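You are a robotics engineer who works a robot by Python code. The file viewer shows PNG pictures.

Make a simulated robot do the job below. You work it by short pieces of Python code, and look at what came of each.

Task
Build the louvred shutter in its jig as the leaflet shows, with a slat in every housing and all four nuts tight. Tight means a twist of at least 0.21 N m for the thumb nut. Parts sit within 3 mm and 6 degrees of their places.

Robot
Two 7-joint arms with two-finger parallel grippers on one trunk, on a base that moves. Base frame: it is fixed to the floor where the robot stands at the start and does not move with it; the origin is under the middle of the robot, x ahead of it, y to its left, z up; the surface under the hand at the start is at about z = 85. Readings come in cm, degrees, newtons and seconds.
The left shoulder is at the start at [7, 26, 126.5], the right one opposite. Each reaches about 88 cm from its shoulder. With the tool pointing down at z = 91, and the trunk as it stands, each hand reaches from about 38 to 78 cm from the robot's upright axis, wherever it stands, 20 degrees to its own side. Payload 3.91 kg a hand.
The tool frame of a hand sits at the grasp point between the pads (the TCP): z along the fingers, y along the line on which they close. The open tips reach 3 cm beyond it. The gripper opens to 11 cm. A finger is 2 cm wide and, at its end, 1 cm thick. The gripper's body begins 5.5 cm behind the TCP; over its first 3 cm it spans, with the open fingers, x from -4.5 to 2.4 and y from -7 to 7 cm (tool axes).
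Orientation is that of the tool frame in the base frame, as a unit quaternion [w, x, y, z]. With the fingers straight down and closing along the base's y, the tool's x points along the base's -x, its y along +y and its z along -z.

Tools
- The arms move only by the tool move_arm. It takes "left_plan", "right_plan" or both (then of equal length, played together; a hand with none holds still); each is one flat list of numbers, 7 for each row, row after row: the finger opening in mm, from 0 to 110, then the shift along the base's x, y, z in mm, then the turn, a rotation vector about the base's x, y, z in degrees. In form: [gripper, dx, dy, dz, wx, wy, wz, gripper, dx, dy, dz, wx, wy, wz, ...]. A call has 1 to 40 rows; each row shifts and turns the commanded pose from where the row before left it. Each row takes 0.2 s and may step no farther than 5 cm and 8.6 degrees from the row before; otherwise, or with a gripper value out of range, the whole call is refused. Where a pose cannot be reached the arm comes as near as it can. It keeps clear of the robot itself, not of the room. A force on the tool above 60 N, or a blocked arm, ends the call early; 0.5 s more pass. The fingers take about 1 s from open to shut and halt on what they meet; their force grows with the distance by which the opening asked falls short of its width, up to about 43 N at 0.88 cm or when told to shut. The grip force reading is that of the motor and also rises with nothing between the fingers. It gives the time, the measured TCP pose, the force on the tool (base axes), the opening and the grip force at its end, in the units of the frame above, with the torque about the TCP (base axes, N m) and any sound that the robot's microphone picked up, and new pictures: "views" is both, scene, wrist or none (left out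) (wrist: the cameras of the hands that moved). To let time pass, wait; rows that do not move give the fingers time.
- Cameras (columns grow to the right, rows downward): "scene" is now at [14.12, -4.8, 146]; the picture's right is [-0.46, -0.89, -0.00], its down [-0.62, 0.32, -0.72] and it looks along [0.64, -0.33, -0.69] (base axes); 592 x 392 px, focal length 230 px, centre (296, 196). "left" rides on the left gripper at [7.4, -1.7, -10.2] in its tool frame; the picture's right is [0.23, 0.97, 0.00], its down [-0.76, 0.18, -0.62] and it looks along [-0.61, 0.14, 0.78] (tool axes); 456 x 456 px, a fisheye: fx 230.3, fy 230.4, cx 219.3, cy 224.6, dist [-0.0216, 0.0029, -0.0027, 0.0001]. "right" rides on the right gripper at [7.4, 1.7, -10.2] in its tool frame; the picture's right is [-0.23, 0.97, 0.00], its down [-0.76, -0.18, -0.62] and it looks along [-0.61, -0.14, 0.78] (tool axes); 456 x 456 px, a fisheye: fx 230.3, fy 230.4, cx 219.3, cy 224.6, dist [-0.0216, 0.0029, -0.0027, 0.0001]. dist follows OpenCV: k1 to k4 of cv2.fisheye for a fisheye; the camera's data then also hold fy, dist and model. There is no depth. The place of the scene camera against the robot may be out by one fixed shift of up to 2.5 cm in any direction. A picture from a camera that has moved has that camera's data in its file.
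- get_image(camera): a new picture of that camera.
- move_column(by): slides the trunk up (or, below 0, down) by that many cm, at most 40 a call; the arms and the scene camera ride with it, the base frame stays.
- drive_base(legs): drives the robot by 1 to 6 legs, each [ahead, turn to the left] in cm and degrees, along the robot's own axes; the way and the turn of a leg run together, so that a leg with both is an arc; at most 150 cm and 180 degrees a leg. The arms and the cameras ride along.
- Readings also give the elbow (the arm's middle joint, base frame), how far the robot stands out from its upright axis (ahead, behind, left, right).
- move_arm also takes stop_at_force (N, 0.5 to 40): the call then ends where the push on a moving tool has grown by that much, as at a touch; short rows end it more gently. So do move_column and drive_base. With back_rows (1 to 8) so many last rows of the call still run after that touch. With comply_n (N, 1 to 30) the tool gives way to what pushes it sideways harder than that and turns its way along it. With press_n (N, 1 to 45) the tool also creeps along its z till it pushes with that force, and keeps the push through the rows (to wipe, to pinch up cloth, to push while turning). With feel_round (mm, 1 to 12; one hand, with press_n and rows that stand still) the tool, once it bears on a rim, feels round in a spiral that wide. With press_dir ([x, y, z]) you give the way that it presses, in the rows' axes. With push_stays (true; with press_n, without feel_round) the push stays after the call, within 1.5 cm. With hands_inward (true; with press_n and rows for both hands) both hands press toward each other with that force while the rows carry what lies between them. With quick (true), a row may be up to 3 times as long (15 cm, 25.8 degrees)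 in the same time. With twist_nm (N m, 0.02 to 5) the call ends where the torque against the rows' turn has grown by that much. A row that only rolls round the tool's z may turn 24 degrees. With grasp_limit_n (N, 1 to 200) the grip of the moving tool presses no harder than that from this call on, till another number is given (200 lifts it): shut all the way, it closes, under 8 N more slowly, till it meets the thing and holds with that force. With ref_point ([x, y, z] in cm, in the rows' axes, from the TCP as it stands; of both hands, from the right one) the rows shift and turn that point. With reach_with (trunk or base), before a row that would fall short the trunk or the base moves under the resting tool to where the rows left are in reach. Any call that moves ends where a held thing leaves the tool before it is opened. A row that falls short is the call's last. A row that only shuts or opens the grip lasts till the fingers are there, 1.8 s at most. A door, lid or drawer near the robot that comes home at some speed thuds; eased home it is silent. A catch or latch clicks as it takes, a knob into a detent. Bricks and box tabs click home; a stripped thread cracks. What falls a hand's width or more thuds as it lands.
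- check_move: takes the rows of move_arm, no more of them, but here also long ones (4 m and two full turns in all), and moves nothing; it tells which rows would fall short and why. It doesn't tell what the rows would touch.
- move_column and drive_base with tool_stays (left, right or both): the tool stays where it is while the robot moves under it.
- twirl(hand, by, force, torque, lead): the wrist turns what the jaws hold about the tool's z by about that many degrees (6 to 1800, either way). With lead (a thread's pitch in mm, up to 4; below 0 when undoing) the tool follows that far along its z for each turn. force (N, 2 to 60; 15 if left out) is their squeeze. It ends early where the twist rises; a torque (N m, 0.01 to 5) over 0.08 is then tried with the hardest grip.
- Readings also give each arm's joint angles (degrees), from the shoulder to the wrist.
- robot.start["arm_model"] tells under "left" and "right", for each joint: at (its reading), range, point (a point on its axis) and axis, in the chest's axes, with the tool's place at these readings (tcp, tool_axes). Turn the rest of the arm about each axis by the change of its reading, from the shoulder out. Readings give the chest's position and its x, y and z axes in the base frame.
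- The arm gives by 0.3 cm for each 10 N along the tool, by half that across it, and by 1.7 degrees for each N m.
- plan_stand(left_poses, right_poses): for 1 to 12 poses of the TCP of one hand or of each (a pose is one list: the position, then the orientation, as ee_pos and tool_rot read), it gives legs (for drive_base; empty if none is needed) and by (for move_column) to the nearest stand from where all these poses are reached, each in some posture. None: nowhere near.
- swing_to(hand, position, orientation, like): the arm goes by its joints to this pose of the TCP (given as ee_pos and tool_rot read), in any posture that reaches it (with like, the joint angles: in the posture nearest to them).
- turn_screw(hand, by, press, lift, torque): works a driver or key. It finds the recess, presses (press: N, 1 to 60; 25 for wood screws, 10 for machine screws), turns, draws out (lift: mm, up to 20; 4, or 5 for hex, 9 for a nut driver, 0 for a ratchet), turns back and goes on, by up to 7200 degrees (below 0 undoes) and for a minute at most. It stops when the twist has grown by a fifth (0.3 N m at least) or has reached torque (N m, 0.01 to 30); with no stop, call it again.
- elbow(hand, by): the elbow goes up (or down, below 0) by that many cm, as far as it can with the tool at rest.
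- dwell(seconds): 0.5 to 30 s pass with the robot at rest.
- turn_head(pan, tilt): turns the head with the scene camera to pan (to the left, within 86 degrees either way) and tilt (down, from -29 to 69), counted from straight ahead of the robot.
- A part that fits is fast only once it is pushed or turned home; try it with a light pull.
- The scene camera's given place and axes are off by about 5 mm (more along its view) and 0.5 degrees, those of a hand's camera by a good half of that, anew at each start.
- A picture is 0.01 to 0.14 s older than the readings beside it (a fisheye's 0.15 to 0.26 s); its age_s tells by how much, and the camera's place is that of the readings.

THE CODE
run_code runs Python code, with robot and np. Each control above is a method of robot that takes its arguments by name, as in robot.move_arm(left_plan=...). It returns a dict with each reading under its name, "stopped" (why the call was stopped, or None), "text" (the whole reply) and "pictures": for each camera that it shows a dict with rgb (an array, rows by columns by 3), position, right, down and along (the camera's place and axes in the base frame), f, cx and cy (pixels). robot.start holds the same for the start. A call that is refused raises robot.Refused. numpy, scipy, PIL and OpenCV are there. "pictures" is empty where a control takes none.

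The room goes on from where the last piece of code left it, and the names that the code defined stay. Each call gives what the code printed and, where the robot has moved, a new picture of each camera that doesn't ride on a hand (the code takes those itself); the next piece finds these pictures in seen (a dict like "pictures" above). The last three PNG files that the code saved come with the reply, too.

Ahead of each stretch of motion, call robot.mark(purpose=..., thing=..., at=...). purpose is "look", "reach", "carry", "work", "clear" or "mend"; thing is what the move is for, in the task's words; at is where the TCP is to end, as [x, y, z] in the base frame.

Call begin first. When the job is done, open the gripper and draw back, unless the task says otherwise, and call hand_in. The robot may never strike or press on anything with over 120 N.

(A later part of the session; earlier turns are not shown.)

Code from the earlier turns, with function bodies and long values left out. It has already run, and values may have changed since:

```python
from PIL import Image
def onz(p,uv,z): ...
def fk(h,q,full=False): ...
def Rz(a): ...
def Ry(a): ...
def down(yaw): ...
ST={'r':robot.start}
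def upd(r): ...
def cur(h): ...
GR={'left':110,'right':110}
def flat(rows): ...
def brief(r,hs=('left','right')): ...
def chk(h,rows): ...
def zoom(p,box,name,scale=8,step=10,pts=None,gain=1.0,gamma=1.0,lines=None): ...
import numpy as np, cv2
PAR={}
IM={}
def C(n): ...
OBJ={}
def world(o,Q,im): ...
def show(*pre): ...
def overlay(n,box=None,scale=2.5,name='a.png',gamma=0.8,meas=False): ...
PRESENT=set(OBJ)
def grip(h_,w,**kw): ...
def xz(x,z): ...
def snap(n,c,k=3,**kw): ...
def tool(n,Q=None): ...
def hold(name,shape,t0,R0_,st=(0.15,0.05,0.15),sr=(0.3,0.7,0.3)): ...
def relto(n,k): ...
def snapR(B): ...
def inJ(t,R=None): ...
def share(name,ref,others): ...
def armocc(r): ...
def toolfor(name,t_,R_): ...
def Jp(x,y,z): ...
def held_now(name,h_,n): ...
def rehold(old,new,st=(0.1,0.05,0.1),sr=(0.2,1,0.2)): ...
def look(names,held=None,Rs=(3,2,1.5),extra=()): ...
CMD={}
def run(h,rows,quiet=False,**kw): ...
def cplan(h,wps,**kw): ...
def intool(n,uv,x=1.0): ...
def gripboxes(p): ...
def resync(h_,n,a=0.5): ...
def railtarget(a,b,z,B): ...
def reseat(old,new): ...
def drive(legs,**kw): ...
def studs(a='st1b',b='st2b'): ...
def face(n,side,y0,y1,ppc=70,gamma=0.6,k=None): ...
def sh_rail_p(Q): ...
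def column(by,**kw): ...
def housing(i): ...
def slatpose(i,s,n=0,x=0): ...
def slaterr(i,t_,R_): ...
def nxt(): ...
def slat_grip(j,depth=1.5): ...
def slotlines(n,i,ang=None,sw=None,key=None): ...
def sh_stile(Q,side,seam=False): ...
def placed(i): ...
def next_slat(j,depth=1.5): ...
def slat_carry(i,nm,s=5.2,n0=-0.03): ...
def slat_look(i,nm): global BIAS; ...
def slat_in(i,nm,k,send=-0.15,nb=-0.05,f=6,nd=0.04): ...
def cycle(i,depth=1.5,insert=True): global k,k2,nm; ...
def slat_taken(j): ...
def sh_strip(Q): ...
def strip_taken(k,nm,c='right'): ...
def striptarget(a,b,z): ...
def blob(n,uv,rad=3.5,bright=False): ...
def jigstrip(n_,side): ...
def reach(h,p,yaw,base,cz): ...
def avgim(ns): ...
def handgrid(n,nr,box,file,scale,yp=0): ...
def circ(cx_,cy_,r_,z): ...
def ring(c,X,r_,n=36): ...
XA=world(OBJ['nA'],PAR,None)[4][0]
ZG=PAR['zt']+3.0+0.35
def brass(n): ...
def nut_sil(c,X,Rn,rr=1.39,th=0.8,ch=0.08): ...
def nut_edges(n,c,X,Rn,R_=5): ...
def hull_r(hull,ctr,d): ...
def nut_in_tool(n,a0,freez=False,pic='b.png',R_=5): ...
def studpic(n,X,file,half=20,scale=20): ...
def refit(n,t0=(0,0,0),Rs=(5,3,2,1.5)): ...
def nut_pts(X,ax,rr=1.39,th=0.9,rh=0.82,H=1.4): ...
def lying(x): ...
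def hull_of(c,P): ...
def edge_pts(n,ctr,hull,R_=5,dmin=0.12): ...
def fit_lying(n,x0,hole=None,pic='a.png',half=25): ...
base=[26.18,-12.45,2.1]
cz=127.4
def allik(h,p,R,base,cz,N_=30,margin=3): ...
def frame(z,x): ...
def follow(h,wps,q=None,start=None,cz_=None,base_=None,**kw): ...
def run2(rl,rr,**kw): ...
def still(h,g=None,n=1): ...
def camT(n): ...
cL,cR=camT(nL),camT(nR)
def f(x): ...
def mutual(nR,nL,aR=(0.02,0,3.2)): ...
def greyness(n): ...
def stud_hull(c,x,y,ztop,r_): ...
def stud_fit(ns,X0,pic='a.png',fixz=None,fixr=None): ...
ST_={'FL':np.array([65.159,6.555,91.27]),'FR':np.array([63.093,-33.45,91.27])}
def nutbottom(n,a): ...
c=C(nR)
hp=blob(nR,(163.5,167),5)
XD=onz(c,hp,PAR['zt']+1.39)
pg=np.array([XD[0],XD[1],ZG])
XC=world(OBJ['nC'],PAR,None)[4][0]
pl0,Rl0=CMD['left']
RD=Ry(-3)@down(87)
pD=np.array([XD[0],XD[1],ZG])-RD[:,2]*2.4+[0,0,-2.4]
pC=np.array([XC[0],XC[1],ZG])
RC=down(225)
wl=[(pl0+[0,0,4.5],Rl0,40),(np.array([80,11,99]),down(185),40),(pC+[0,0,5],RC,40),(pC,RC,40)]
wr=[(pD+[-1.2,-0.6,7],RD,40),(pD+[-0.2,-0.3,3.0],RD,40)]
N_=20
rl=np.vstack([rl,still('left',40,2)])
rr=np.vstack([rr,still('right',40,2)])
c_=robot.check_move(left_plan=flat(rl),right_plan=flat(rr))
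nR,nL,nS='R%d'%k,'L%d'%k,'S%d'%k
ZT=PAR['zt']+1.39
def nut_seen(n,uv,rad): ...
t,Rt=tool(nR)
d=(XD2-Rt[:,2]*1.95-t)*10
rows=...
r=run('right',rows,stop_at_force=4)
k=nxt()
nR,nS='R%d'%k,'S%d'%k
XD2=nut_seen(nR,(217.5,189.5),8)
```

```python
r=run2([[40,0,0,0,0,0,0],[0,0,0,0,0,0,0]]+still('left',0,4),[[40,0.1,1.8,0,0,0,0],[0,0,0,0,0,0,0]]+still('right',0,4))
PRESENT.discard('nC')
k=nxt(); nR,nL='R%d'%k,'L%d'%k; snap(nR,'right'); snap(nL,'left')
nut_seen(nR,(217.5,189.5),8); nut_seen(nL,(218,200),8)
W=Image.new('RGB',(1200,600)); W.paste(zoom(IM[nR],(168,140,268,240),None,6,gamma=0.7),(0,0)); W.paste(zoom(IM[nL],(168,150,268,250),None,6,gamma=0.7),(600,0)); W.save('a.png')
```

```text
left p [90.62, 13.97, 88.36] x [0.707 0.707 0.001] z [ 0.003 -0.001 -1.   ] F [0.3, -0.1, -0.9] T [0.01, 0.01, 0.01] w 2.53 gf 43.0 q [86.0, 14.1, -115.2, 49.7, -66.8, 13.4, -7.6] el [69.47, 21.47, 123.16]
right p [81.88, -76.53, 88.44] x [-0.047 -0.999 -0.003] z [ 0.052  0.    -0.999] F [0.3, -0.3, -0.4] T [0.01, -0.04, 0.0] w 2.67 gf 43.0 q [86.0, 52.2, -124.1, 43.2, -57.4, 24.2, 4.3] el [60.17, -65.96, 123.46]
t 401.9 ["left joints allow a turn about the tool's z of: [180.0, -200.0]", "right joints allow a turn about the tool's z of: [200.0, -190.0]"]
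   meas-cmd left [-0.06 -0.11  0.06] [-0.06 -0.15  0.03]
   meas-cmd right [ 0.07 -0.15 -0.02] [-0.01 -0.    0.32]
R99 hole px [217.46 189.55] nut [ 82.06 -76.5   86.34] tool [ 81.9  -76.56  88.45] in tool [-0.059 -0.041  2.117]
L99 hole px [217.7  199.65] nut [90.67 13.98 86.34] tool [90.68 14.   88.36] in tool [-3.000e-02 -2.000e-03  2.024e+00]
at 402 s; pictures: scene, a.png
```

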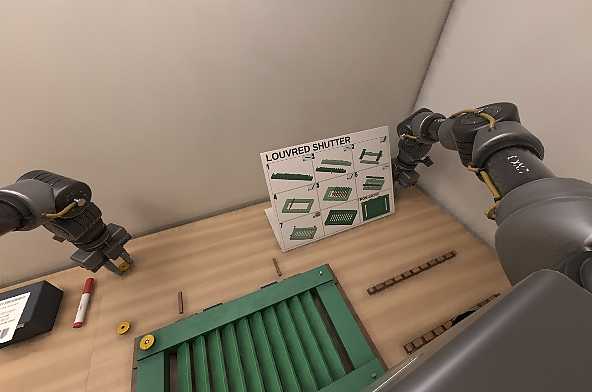

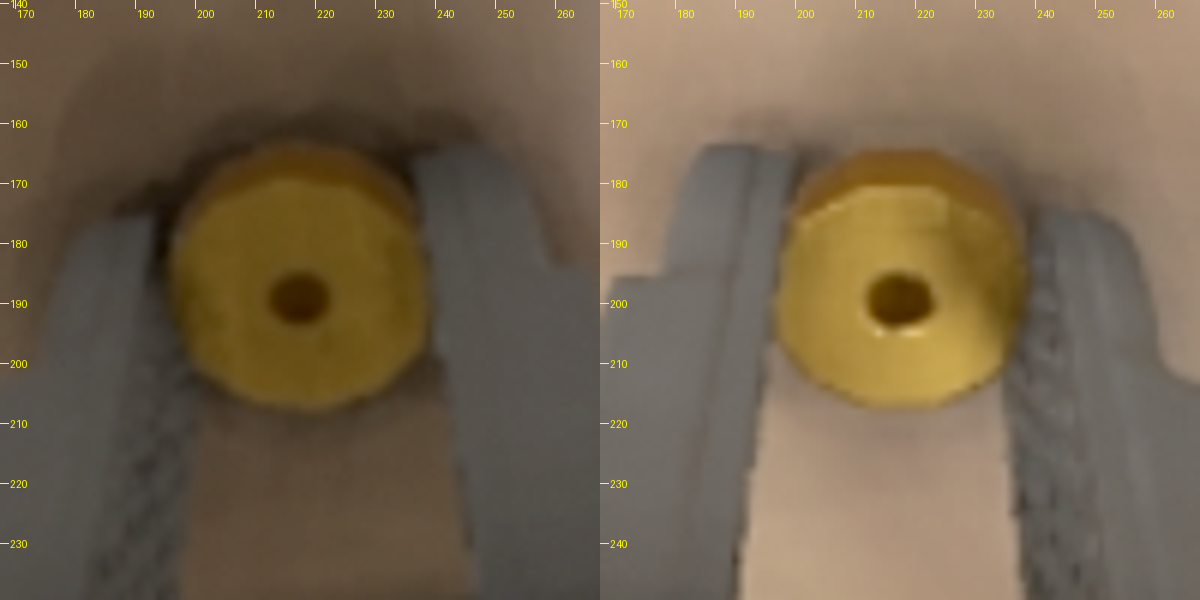

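```python
p0,R0=CMD['right']; pl0,Rl0=CMD['left']
pe=np.array([ST_['FR'][0],ST_['FR'][1],98.2]); YR=262
wr=[(p0+[-0.3,-0.4,3.5],R0,0),(np.array([74,-76.5,96]),down(92),0),(np.array([68,-68,99]),down(130),0),(np.array([66,-50,100.5]),down(205),0),(pe+[0.3,-1,1.8],down(YR-6),0),(pe,down(YR),0)]
wl=[(pl0+[0,0,4.5],Rl0,0),(np.array([80,17,99]),down(260),0),(np.array([68,20,101]),down(300),0)]
N_=32
rl=cplan('left',wl,n=N_); rr=cplan('right',wr,n=N_)
for rows in (rl,rr): print(np.linalg.norm(rows[:,1:4],axis=1).max(),np.linalg.norm(rows[:,4:],axis=1).max())
rl=np.vstack([rl,still('left',0,2)]); rr=np.vstack([rr,still('right',0,2)])
c_=robot.check_move(left_plan=flat(rl),right_plan=flat(rr)); print(c_['text'])
assert 'every row is in reach' in c_['text']
robot.mark(purpose='carry',thing='thumb nut',at=[pe[0],pe[1],93.8])
r=run2(rl,rr)
k=nxt(); nR,nL,nS='R%d'%k,'L%d'%k,'S%d'%k; look({nR:'right',nL:'left',nS:'scene'}); t,Rt=tool(nR); print(t,'stud in tool',Rt.T@(ST_['FR']-t))
x=stud_fit([nR],ST_['FR'],'b.png',fixz=91.27); stud_fit([nR],ST_['FR'],None)
print('hole px',blob(nR,(217.5,189.5),8))
overlay(nR,(120,80,320,280),4.5,name='a.png')
```

```text
13.548387096774235 2.70967741935485
29.955133621919597 6.262849149570776
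every row is in reach
left p [68.17, 20.09, 101.22] x [-0.498  0.867  0.001] z [-0.003 -0.001 -1.   ] F [0.1, -0.1, 0.2] T [0.0, 0.0, 0.0] w 2.53 gf 42.5 q [108.5, 46.9, -116.4, 125.5, -72.4, 3.2, 104.0] el [58.49, 40.28, 134.61]
right p [63.0, -33.49, 98.08] x [0.141 0.99  0.003] z [-0.003  0.003 -1.   ] F [-0.9, -0.6, -0.8] T [-0.02, -0.02, -0.01] w 2.67 gf 43.7 q [102.3, 31.9, -115.2, 139.3, -69.7, -6.7, -66.1] el [67.83, -54.91, 133.15]
t 408.9 ["left joints allow a turn about the tool's z of: [270.0, -60.0]", "right joints allow a turn about the tool's z of: [240.0, -100.0]"]
   meas-cmd left [0.17 0.09 0.22] [-0.04  0.16 -0.1 ]
   meas-cmd right [-0.09 -0.04 -0.12] [ 0.17  0.15 -0.11]
{'R100': (734, 0.42), 'L100': (280, 0.27), 'S100': (658, 0.29)}
R100.tx=0.16(0.02)  R100.rx=-0.09(0.08)  R100.ty=0.27(0.03)  R100.ry=-0.01(0.06)  R100.tz=0.07(0.02)  R100.rz=0.07(0.04)
[ 63.18271182 -33.21510623  98.18613347] stud in tool [-0.25651174 -0.0310291   6.9158777 ]
['R100'] stud [ 63.148 -33.528  91.27    0.28 ] d [ 0.055 -0.078 -0.   ] rms 0.22
['R100'] stud [ 63.146 -33.527  91.008   0.294] d [ 0.053 -0.077 -0.262] rms 0.13
hole px [217.8595727  189.25480058]
at 409 s; pictures: scene, b.png, a.png
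```

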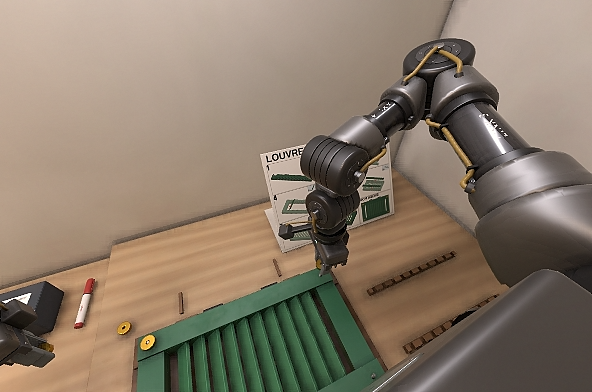

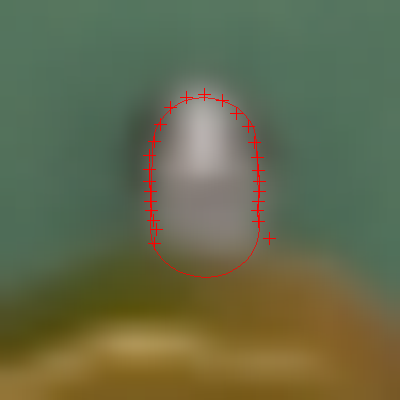

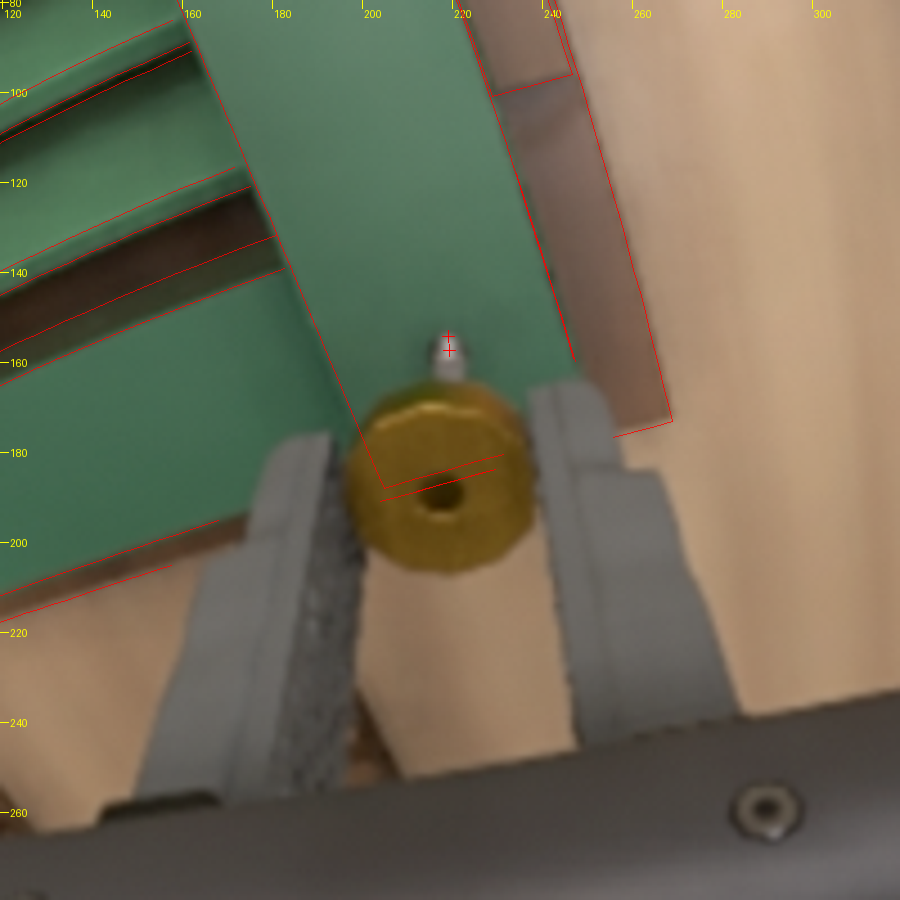

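```python
ST_['FR']=np.array([x[0],x[1],91.27])
aR=onz(cR,(217.86,189.25),2.05); print('nut top in tool',aR)
d=(ST_['FR']+[0,0,0.38]-nutbottom(nR,aR))*10; print(d)
rows=[[0,d[0]*a_,d[1]*a_,d[2]*w,0,0,0] for w,a_ in ((0.35,0.6),(0.4,0.4),(0.25,0))]+still('right',0,2)
r=run('right',rows)
k=nxt(); nR='R%d'%k; look({nR:'right'}); e=nutbottom(nR,aR)-ST_['FR']; print('nut bottom - stud',e)
overlay(nR,(120,80,320,280),4.5,name='a.png')
```

```text
nut top in tool [-0.00538128 -0.00238126  2.05      ]
[ -0.20079802  -3.15601007 -30.86159629]
right p [63.1, -33.91, 95.12] x [0.141 0.99  0.003] z [-0.003  0.003 -1.   ] F [-0.6, -0.1, 0.3] T [0.04, -0.01, -0.01] w 2.69 gf 43.0 q [97.6, 32.2, -116.6, 136.9, -69.4, -11.4, -68.9] el [67.73, -54.73, 130.41]
t 410.0 ["right joints allow a turn about the tool's z of: [240.0, -100.0]"]
   meas-cmd [ 0.03 -0.14  0.01] [ 0.17  0.15 -0.11]
{'R101': (653, 0.51)}
R101.tx=0.08(0.02)  R101.rx=-0.09(0.08)  R101.ty=0.27(0.03)  R101.ry=0.10(0.06)  R101.tz=0.10(0.02)  R101.rz=0.04(0.04)
nut bottom - stud [ 0.01756948 -0.08596903  0.55263429]
at 410 s; pictures: scene, a.png
```

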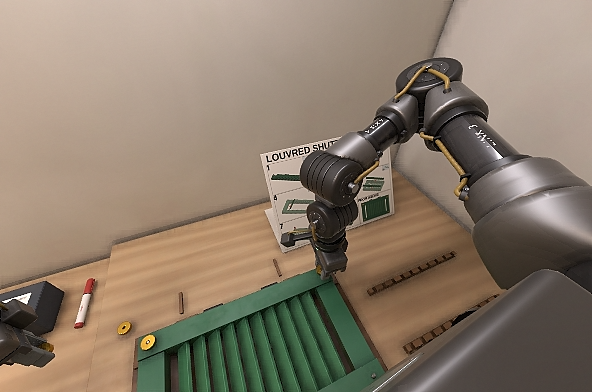

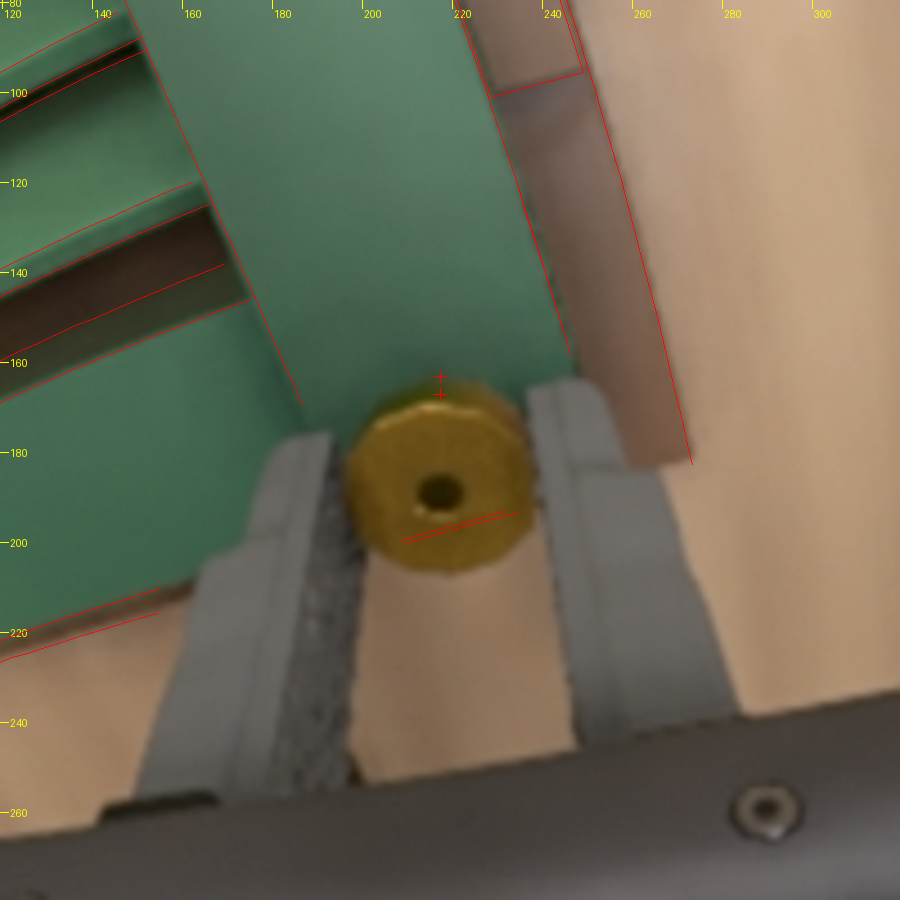

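```python
rows=[[0,-0.2,0.9,-2.0,0,0,0]]+[[0,0,0,-1.5,0,0,0]]*10
r=run('right',rows,stop_at_force=4)
k=nxt(); nR='R%d'%k; look({nR:'right'}); e=nutbottom(nR,aR)-ST_['FR']; print('nut bottom - stud',e,'hole px',blob(nR,(217.5,189.5),8))
overlay(nR,(150,120,290,260),6,name='a.png')
```

```text
STOPPED: stopped in row 11 (right hand): the force on the tool changed by as much as was asked; the commanded pose now lies on the row's line, as far along as the tool got
right p [63.03, -33.71, 93.73] x [ 0.14  0.99 -0.  ] z [-0.006  0.    -1.   ] F [0.2, -0.2, 0.6] T [0.0, 0.09, 0.02] w 2.68 gf 43.8 q [95.5, 31.9, -117.0, 135.4, -69.1, -13.2, -70.0] el [67.91, -54.98, 128.74]
t 412.7 ["right joints allow a turn about the tool's z of: [240.0, -100.0]", "stopped in row 11 (right hand): the force on the tool changed by as much as was asked; the commanded pose now lies on the row's line, as far along as the tool got"]
   meas-cmd [-0.02 -0.03  0.  ] [ 0.02  0.32 -0.03]
{'R102': (630, 0.5)}
R102.tx=0.19(0.01)  R102.rx=-0.10(0.08)  R102.ty=0.23(0.03)  R102.ry=0.08(0.05)  R102.tz=0.09(0.02)  R102.rz=-0.01(0.04)
nut bottom - stud [ 0.02258058  0.04475836 -0.84714456] hole px [217.7890371  188.79749104]
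at 413 s; pictures: scene, a.png
```

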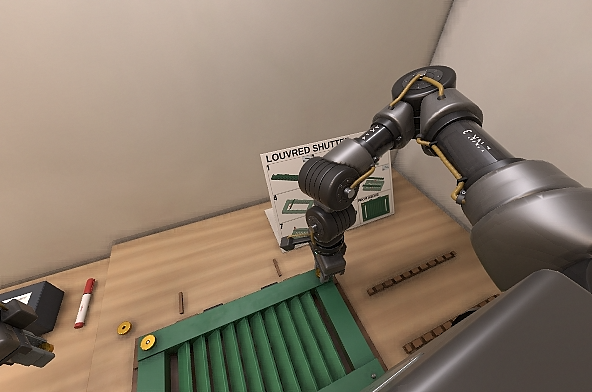

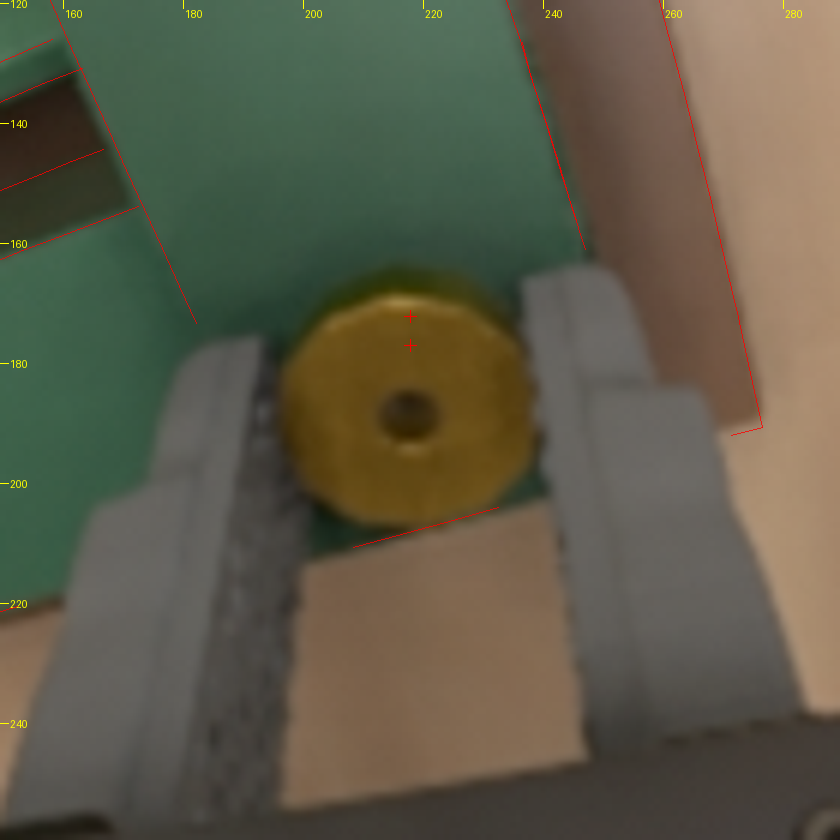

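```python
robot.mark(purpose='work',thing='thumb nut',at=[63.15,-33.53,93.4])
rows=[[0,0,0,0,0,0,-10]]+[[0,0,0,0,0,0,-22]]*9+[[0,0,0,0,0,0,-10]]
r=upd(robot.move_arm(right_plan=flat(rows),press_n=5,twist_nm=0.15)); brief(r,('right',))
if not r['stopped']:
    r=upd(robot.twirl(hand='right',by=1800,torque=0.32,lead=1.0)); brief(r,('right',))
k=nxt(); nR='R%d'%k; look({nR:'right'},Rs=(5,3,2,1.5)); print(tool(nR)[0])
overlay(nR,(130,100,310,280),5,name='a.png')
```

```text
right p [63.21, -33.44, 93.86] x [-0.719 -0.695 -0.004] z [ 0.007 -0.001 -1.   ] F [1.6, 2.9, 2.4] T [0.0, -0.02, 0.05] w 2.68 gf 43.5 q [93.2, 32.2, -113.8, 135.8, -72.5, -14.1, 148.8] el [68.31, -55.26, 127.69]
t 415.5 ["right joints allow a turn about the tool's z of: [20.0, -320.0]"]
right p [63.08, -33.58, 93.38] x [-0.726 -0.687 -0.001] z [-0.001  0.002 -1.   ] F [0.4, -1.0, -0.9] T [0.0, 0.03, 0.0] w 4.22 gf 0.1 q [82.8, 34.8, -100.4, 134.7, -83.7, -14.4, 148.1] el [67.62, -56.47, 123.2]
t 474.3 ['fingers rolled: 900.0', 'strokes: 6']
{'R103': (693, 0.28)}
R103.tx=0.07(0.03)  R103.rx=-0.42(0.04)  R103.ty=0.14(0.01)  R103.ry=-0.14(0.07)  R103.tz=0.07(0.02)  R103.rz=0.13(0.05)
[ 63.17425354 -33.51544165  93.50923093]
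at 474 s; pictures: scene, a.png
```

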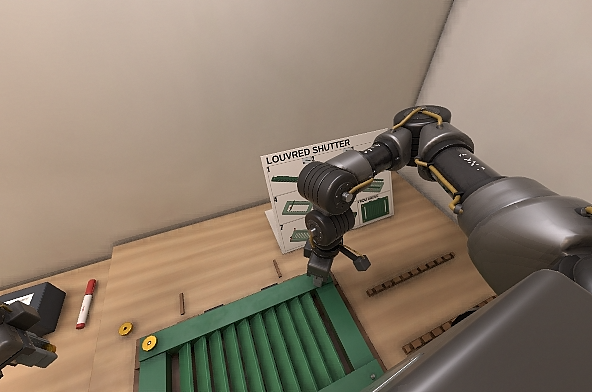

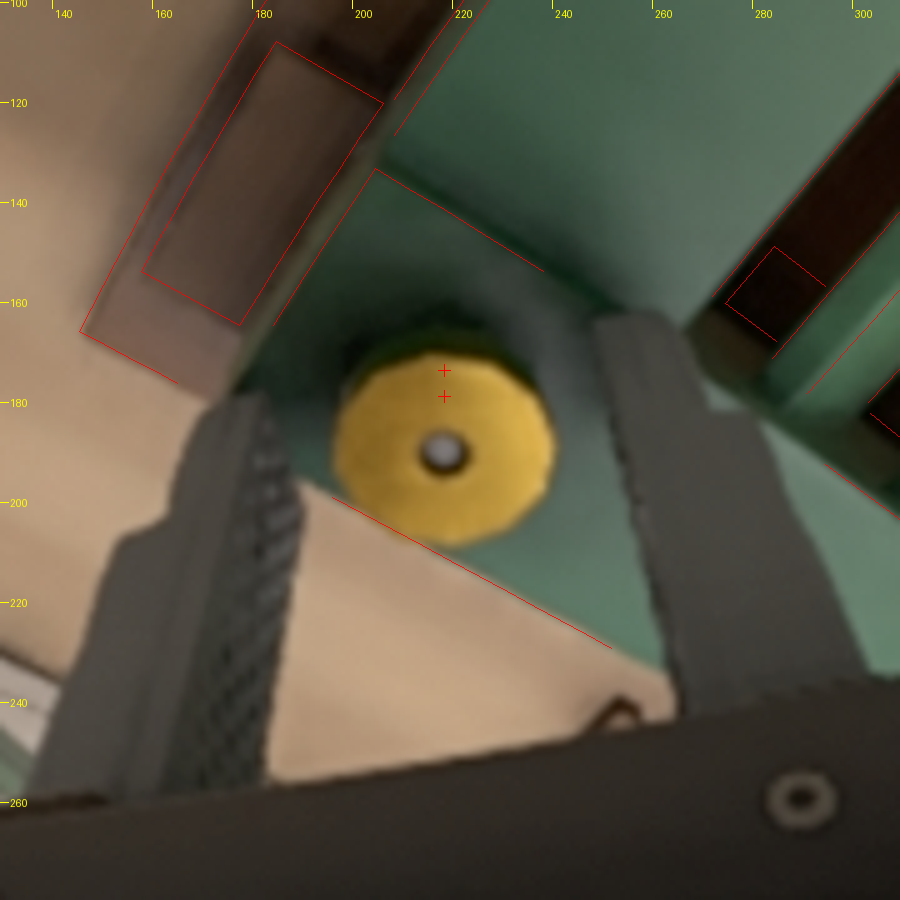

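```python
r=upd(robot.twirl(hand='right',by=900,torque=0.32,lead=1.0)); brief(r,('right',))
k=nxt(); nR='R%d'%k; look({nR:'right'},Rs=(5,3,2,1.5)); print(tool(nR)[0])
overlay(nR,(130,100,310,280),5,name='a.png')
```

```text
STOPPED: the twist at the wrist rose to the torque asked for
right p [63.03, -33.42, 93.17] x [ 0.805 -0.593 -0.008] z [-0.007  0.004 -1.   ] F [-0.7, -0.1, -0.1] T [0.0, 0.01, 0.01] w 4.21 gf 0.1 q [81.3, 35.1, -98.8, 134.2, -84.8, -14.5, 47.4] el [67.2, -56.57, 122.74]
t 528.0 ['fingers rolled: 394.0', 'strokes: 6', 'stopped: the twist at the wrist rose to the torque asked for']
{'R104': (166, 0.63)}
R104.tx=0.14(0.03)  R104.rx=-0.23(0.09)  R104.ty=0.04(0.02)  R104.ry=0.12(0.10)  R104.tz=-0.06(0.03)  R104.rz=-0.13(0.06)
[ 63.22079867 -33.48501288  93.12574859]
at 528 s; pictures: scene, a.png
```

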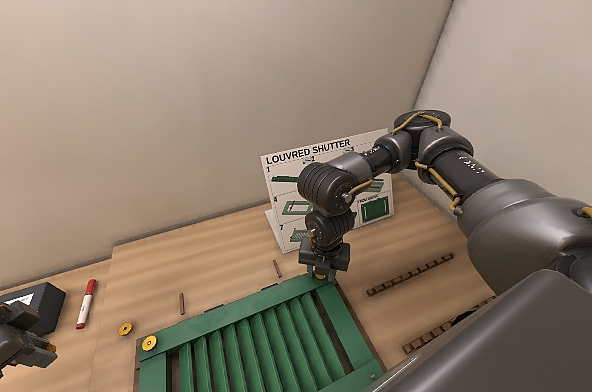

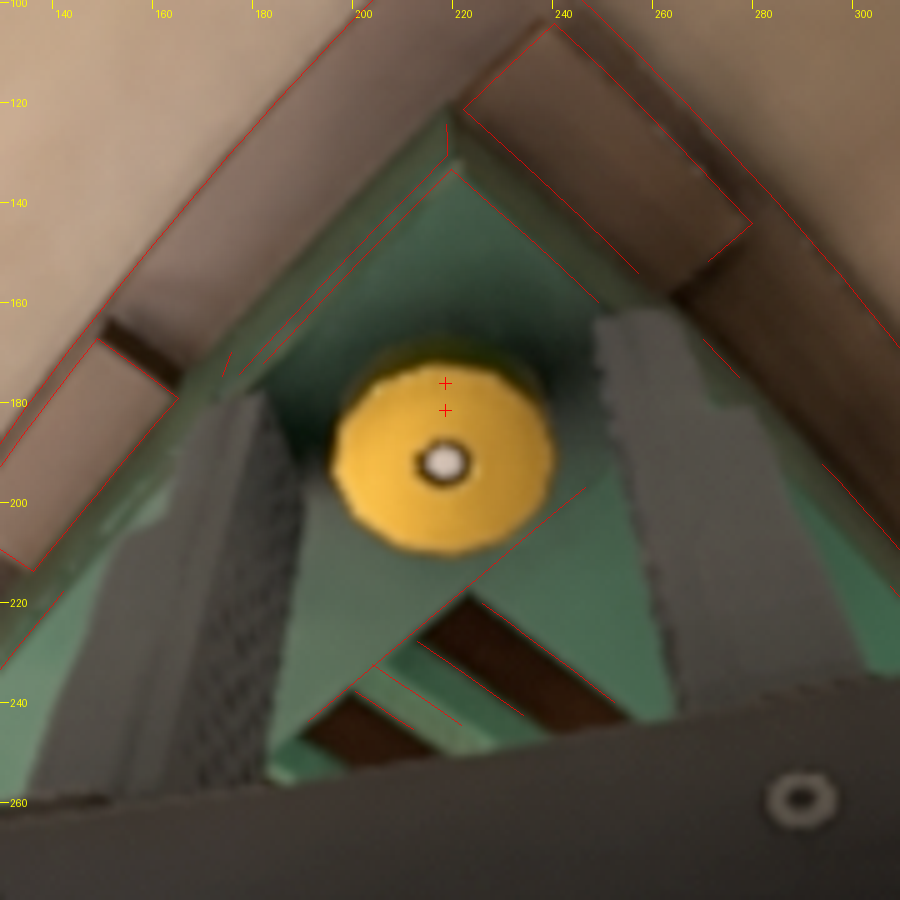

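```python
print(ST['r']['chest position'],ST['r']['robot x, y, heading'])
for hd in (12,15,18,21):
    print(hd,reach('right',(73.2,13.4,88.3),200,[26.18,-12.4,hd],127),reach('right',(72,12,96),200,[26.18,-12.4,hd],127)[:2])
print('near studs')
for b in ([16.2,-12.5,-2.6],[13,-12.8,-2.6],[10,-13,-2.6],[8,-13,-2.6]):
    for cz_ in (127,133,138):
        print(b,cz_,'NL',reach('left',(42.7,7.6,93.4),200,b,cz_)[:2],'NR',reach('right',(40.6,-32.3,93.4),200,b,cz_)[:2])
```

```text
[26.2, -12.66, 127.89] [26.18, -12.36, 2.2]
12 ([74.0, -20.0, -90.0, 48.0, -78.0, -15.0, -32.0], np.float64(2.86), [68.0, -14.0, 118.0]) ([87.0, -20.0, -96.0, 58.0, -81.0, -0.0, -20.0], np.float64(1.55))
15 ([76.0, -20.0, -91.0, 45.0, -79.0, -12.0, -31.0], np.float64(1.58), [68.0, -12.0, 118.0]) ([89.0, -20.0, -100.0, 57.0, -81.0, 4.0, -18.0], np.float64(0.23))
18 ([77.0, -20.0, -94.0, 43.0, -80.0, -8.0, -30.0], np.float64(0.32), [68.0, -10.0, 119.0]) ([93.0, -17.0, -108.0, 64.0, -74.0, 11.0, -10.0], np.float64(0.0))
21 ([84.0, -17.0, -111.0, 54.0, -71.0, 7.0, -16.0], np.float64(0.0), [70.0, -9.0, 122.0]) ([94.0, -12.0, -108.0, 70.0, -74.0, 10.0, -6.0], np.float64(0.0))
near studs
[16.2, -12.5, -2.6] 127 NL ([105.0, 12.0, -144.0, 141.0, -41.0, -17.0, 43.0], np.float64(4.44)) NR ([106.0, 3.0, -144.0, 141.0, -39.0, -17.0, 5.0], np.float64(4.08))
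[16.2, -12.5, -2.6] 133 NL ([92.0, 13.0, -144.0, 141.0, -47.0, -34.0, 45.0], np.float64(1.45)) NR ([93.0, 5.0, -144.0, 141.0, -47.0, -34.0, 7.0], np.float64(1.14))
[16.2, -12.5, -2.6] 138 NL ([83.0, 15.0, -143.0, 137.0, -50.0, -42.0, 42.0], np.float64(0.01)) NR ([82.0, 10.0, -140.0, 136.0, -54.0, -41.0, 4.0], np.float64(0.0))
[13, -12.8, -2.6] 127 NL ([107.0, 15.0, -144.0, 141.0, -42.0, -18.0, 40.0], np.float64(2.52)) NR ([108.0, 5.0, -144.0, 141.0, -38.0, -19.0, 3.0], np.float64(2.07))
[13, -12.8, -2.6] 133 NL ([95.0, 16.0, -143.0, 140.0, -48.0, -33.0, 41.0], np.float64(0.0)) NR ([93.0, 10.0, -138.0, 139.0, -52.0, -32.0, 4.0], np.float64(0.0))
[13, -12.8, -2.6] 138 NL ([84.0, 21.0, -138.0, 133.0, -53.0, -36.0, 34.0], np.float64(0.0)) NR ([83.0, 14.0, -136.0, 132.0, -55.0, -35.0, -3.0], np.float64(0.0))
[10, -13, -2.6] 127 NL ([109.0, 17.0, -144.0, 141.0, -43.0, -20.0, 38.0], np.float64(0.63)) NR ([110.0, 7.0, -144.0, 141.0, -39.0, -21.0, 2.0], np.float64(0.13))
[10, -13, -2.6] 133 NL ([94.0, 22.0, -137.0, 136.0, -52.0, -28.0, 35.0], np.float64(0.0)) NR ([93.0, 14.0, -134.0, 135.0, -54.0, -26.0, -2.0], np.float64(0.0))
[10, -13, -2.6] 138 NL ([84.0, 25.0, -134.0, 128.0, -54.0, -31.0, 28.0], np.float64(0.0)) NR ([84.0, 17.0, -133.0, 127.0, -55.0, -30.0, -9.0], np.float64(0.0))
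[8, -13, -2.6] 127 NL ([106.0, 22.0, -137.0, 139.0, -50.0, -18.0, 37.0], np.float64(0.0)) NR ([104.0, 15.0, -132.0, 138.0, -53.0, -17.0, -1.0], np.float64(0.0))
[8, -13, -2.6] 133 NL ([94.0, 25.0, -134.0, 132.0, -53.0, -24.0, 31.0], np.float64(0.0)) NR ([93.0, 17.0, -132.0, 131.0, -55.0, -23.0, -6.0], np.float64(0.0))
[8, -13, -2.6] 138 NL ([84.0, 27.0, -131.0, 125.0, -55.0, -28.0, 24.0], np.float64(0.0)) NR ([84.0, 18.0, -131.0, 124.0, -55.0, -27.0, -13.0], np.float64(0.0))
at 528 s; pictures: none, as the robot has not moved
```

```python
CMD['right']=[cur('right')[0].copy(),cur('right')[1]]; GR['right']=42
p0,R0=CMD['right']
P0=np.array([75.2,-5.2,99])
wr=[(p0+[0,0,4.8],R0,42),(np.array([67,-24,100]),down(160),40),(P0,down(180),40)]
rr=cplan('right',wr); chk('right',rr)
robot.mark(purpose='clear',thing='thumb nut',at=P0.tolist())
r=run('right',rr)
robot.mark(purpose='reach',thing='thumb nut',at=[XA[0],XA[1],ZG])
r=drive([[0,20.5]])
r=upd(robot.dwell(seconds=0.5))
k=nxt(); nR,nL,nS='R%d'%k,'L%d'%k,'S%d'%k; look({nR:'right',nL:'left',nS:'scene'},Rs=(6,4,2,1.5)); print(tool(nR)[0],r['robot x, y, heading'])
overlay(nR,None,2,name='a.png')
```

```text
check: every row is in reach
right p [75.18, -5.26, 99.17] x [ 1.    -0.008  0.004] z [ 0.004 -0.    -1.   ] F [0.1, -0.4, 0.4] T [0.02, 0.01, 0.01] w 4.05 gf 0.1 q [102.0, -10.7, -112.7, 82.4, -66.7, 14.7, 6.1] el [69.95, -27.22, 133.75]
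t 530.9 ["right joints allow a turn about the tool's z of: [170.0, -170.0]"]
   meas-cmd [-0.02 -0.06  0.17] [ 0.   -0.23 -0.46]
base [ 25.91 -12.52  22.9 ] None
right [69.32 11.64 99.  ] meas-cmd [0.09 0.13 0.  ] [-0.09 -0.13 -0.19]
left [ 53.75  32.82 101.31] meas-cmd [0.16 0.29 0.31] [-0.22  0.08  0.04]
{'R105': (185, 0.57), 'L105': (149, 0.3), 'S105': (691, 0.34)}
R105.tx=0.01(0.04)  R105.rx=-0.04(0.07)  R105.ty=0.07(0.03)  R105.ry=-0.02(0.10)  R105.tz=-0.03(0.04)  R105.rz=-0.14(0.04)
[69.4009769  11.66753023 98.99929846] [25.91, -12.52, 22.8]
at 533 s; pictures: scene, a.png
```

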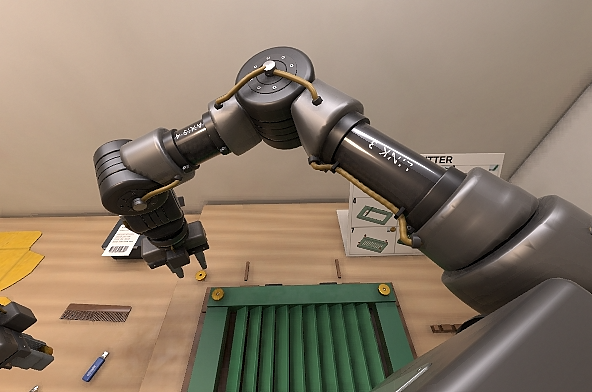

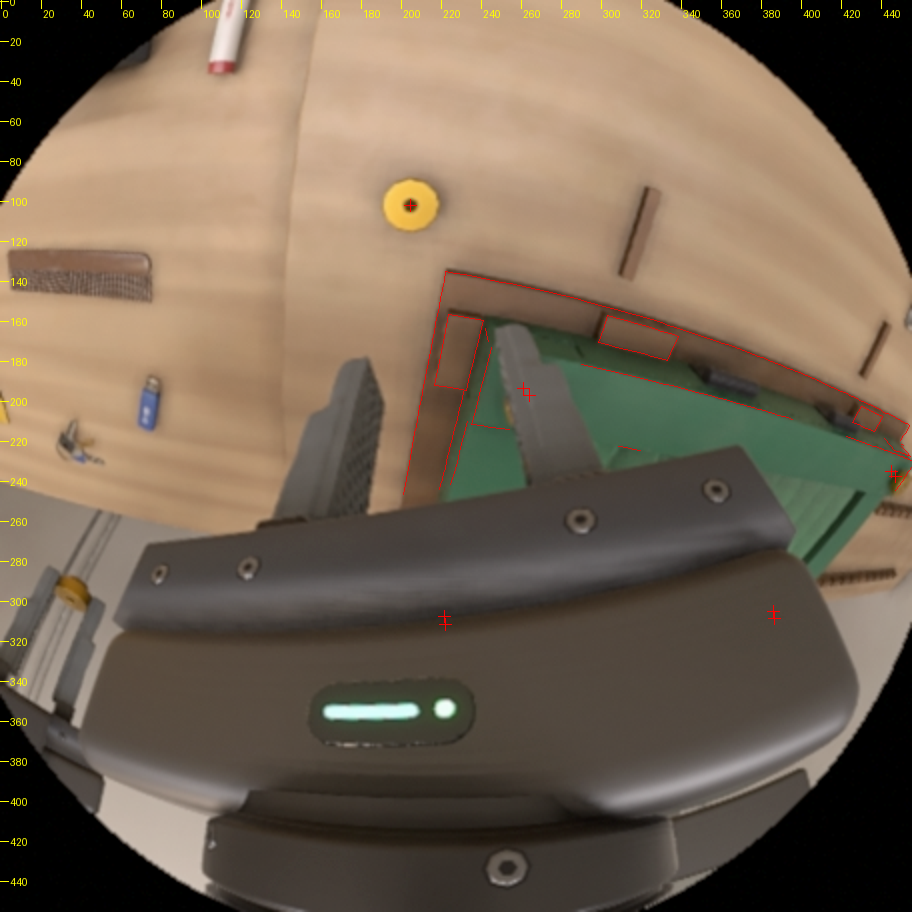

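```python
XA2=nut_seen(nR,(205,102),5)
CMD['right'][0]=tool(nR)[0].copy(); Rg=down(205)
pg=np.array([XA2[0]+0.1,XA2[1],ZG])
rows=cplan('right',[(pg+[0,0,6],Rg,40),(pg+[0,0,2],Rg,40),(pg,Rg,40)],step=2.2); chk('right',rows)
r=run('right',np.vstack([rows,still('right',40,2)]))
k=nxt(); nR='R%d'%k; look({nR:'right'}); nut_seen(nR,(217.5,189.5),8)
overlay(nR,(130,100,310,280),5,name='a.png')
```

```text
R105 hole px [204.83 102.3 ] nut [73.19 13.4  86.34] tool [69.4  11.67 99.  ] in tool [ 4.129 -0.355 12.669]
check: every row is in reach
right p [73.13, 13.38, 88.27] x [0.908 0.418 0.   ] z [ 0.  0. -1.] F [-1.0, -0.5, 0.2] T [0.03, -0.03, -0.01] w 4.05 gf 0.1 q [87.7, -16.0, -121.9, 60.0, -61.2, 13.1, -11.9] el [70.53, -8.22, 125.11]
t 535.6 ["right joints allow a turn about the tool's z of: [200.0, -180.0]"]
   meas-cmd [-0.16 -0.02 -0.03] [-0.   -0.   -0.29]
{'R106': (14, 0.08)}
R106.tx=0.06(0.04)  R106.rx=0.05(0.06)  R106.ty=0.02(0.02)  R106.ry=-0.05(0.11)  R106.tz=-0.03(0.06)  R106.rz=0.01(0.08)
R106 hole px [218.1  190.85] nut [73.22 13.4  86.34] tool [73.25 13.41 88.24] in tool [-0.038  0.005  1.902]
at 536 s; pictures: scene, a.png
```

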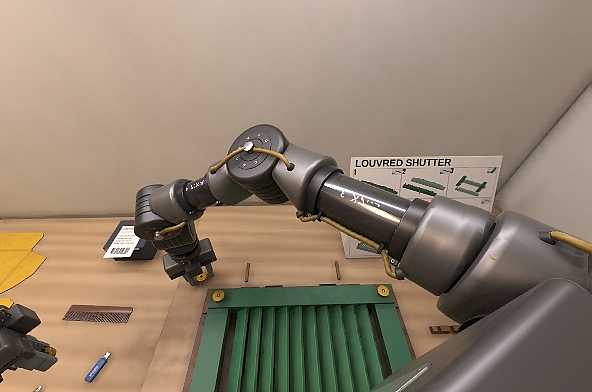

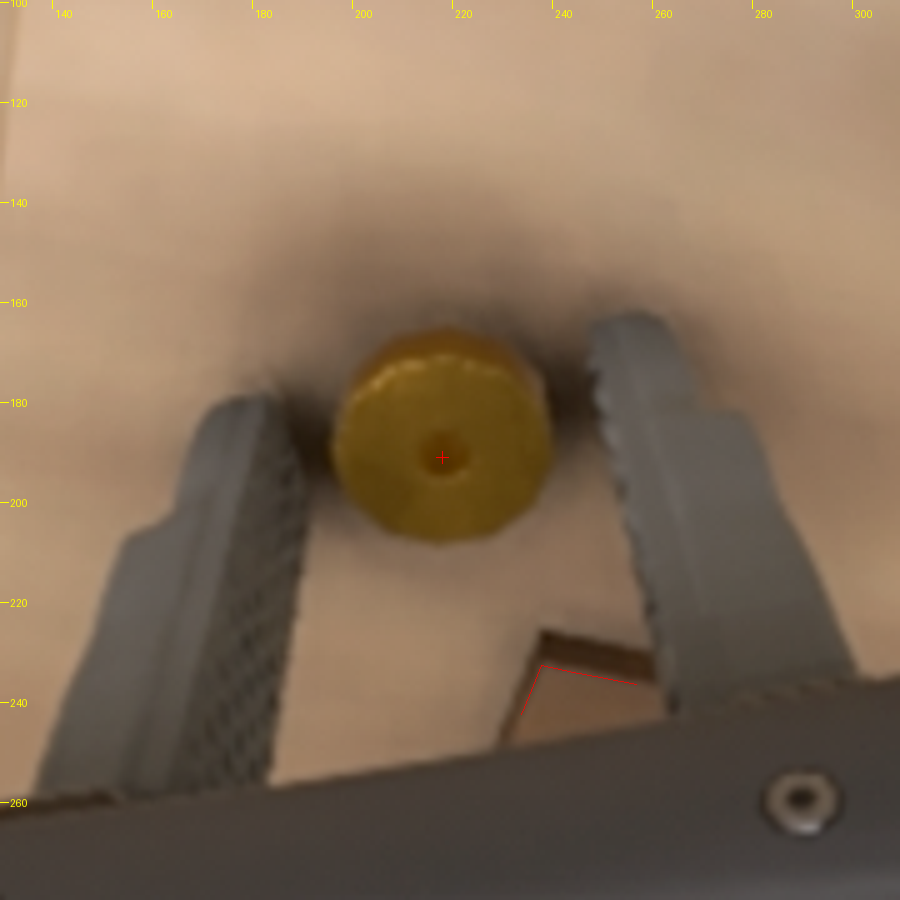

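```python
r=grip('right',0); assert 2.4<r['right_gripper_width']<2.9
PRESENT.discard('nA')
robot.mark(purpose='carry',thing='thumb nut',at=[40.63,-32.35,93.8])
r=column(10)
r=drive([[-15,-25.4]])
r=upd(robot.dwell(seconds=0.5)); brief(r)
k=nxt(); nR,nL,nS='R%d'%k,'L%d'%k,'S%d'%k; look({nR:'right',nL:'left',nS:'scene'},Rs=(6,4,2,1.5)); show(nL+'.',nS+'.'); print(tool(nR)[0],tool(nL)[0],r['robot x, y, heading'],r['chest position'])
overlay(nR,None,2,name='a.png'); overlay(nL,None,2,name='b.png')
```

```text
right p [73.14, 13.4, 88.25] x [0.908 0.418 0.   ] z [ 0.  0. -1.] F [0.7, 0.6, -0.3] T [0.03, -0.03, 0.01] w 2.56 gf 43.0 q [87.7, -16.1, -122.0, 59.8, -61.2, 13.2, -12.0] el [70.53, -8.22, 125.11]
t 536.1 ["right joints allow a turn about the tool's z of: [200.0, -180.0]"]
   meas-cmd [-0.15 -0.   -0.05] [-0.   -0.   -0.29]
None [26.33, -12.38, 138.03] [-89.1, 4.9]
right [73.21 13.4  98.25] meas-cmd [-0.08 -0.   -0.05] [-0.09 -0.14 -0.29]
left [ 53.83  32.79 111.16] meas-cmd [0.24 0.26 0.16] [-0.22  0.08 -0.07]
base [ 10.85 -15.28  -3.  ] None
right [ 64.83 -12.16  98.16] meas-cmd [ 0.03  0.5  -0.14] [-0.11  0.12 -0.13]
left [ 55.69  13.79 111.19] meas-cmd [0.26 0.63 0.19] [-0.13  0.22  0.11]
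left p [55.63, 13.68, 111.33] x [-0.424  0.906 -0.   ] z [-0.004 -0.002 -1.   ] F [0.1, -0.2, -0.1] T [0.0, 0.05, 0.01] w 2.48 gf 42.6 q [107.4, 46.8, -116.6, 125.2, -72.0, 2.1, 103.8] el [47.79, 34.64, 145.39]
right p [64.62, -12.21, 98.28] x [ 1.    -0.018  0.   ] z [-0.    -0.002 -1.   ] F [-0.4, 0.4, -0.8] T [0.02, 0.02, -0.02] w 2.55 gf 42.7 q [87.8, -16.3, -122.2, 59.8, -61.3, 13.3, -11.8] el [52.85, -30.28, 135.1]
t 540.8 []
{'R107': (535, 0.55), 'L107': (501, 0.25), 'S107': (685, 0.29)}
R107.tx=0.02(0.03)  R107.rx=-0.12(0.04)  R107.ty=0.26(0.02)  R107.ry=-0.04(0.08)  R107.tz=-0.05(0.02)  R107.rz=0.04(0.03)
L107.tx=0.02(0.05)  L107.rx=0.05(0.06)  L107.ty=-0.02(0.03)  L107.ry=0.07(0.07)  L107.tz=-0.16(0.04)  L107.rz=-0.05(0.05)  S107.tx=0.03(0.06)  S107.rx=-0.00(0.05)  S107.ty=0.06(0.06)  S107.ry=0.00(0.05)  S107.tz=-0.03(0.05)  S107.rz=0.09(0.07)
[ 64.72886109 -12.00314319  98.23867877] [ 55.64958824  13.71485693 111.16965756] [10.86, -15.28, -3.0] [11.19, -15.27, 138.02]
at 541 s; pictures: scene, a.png, b.png
```

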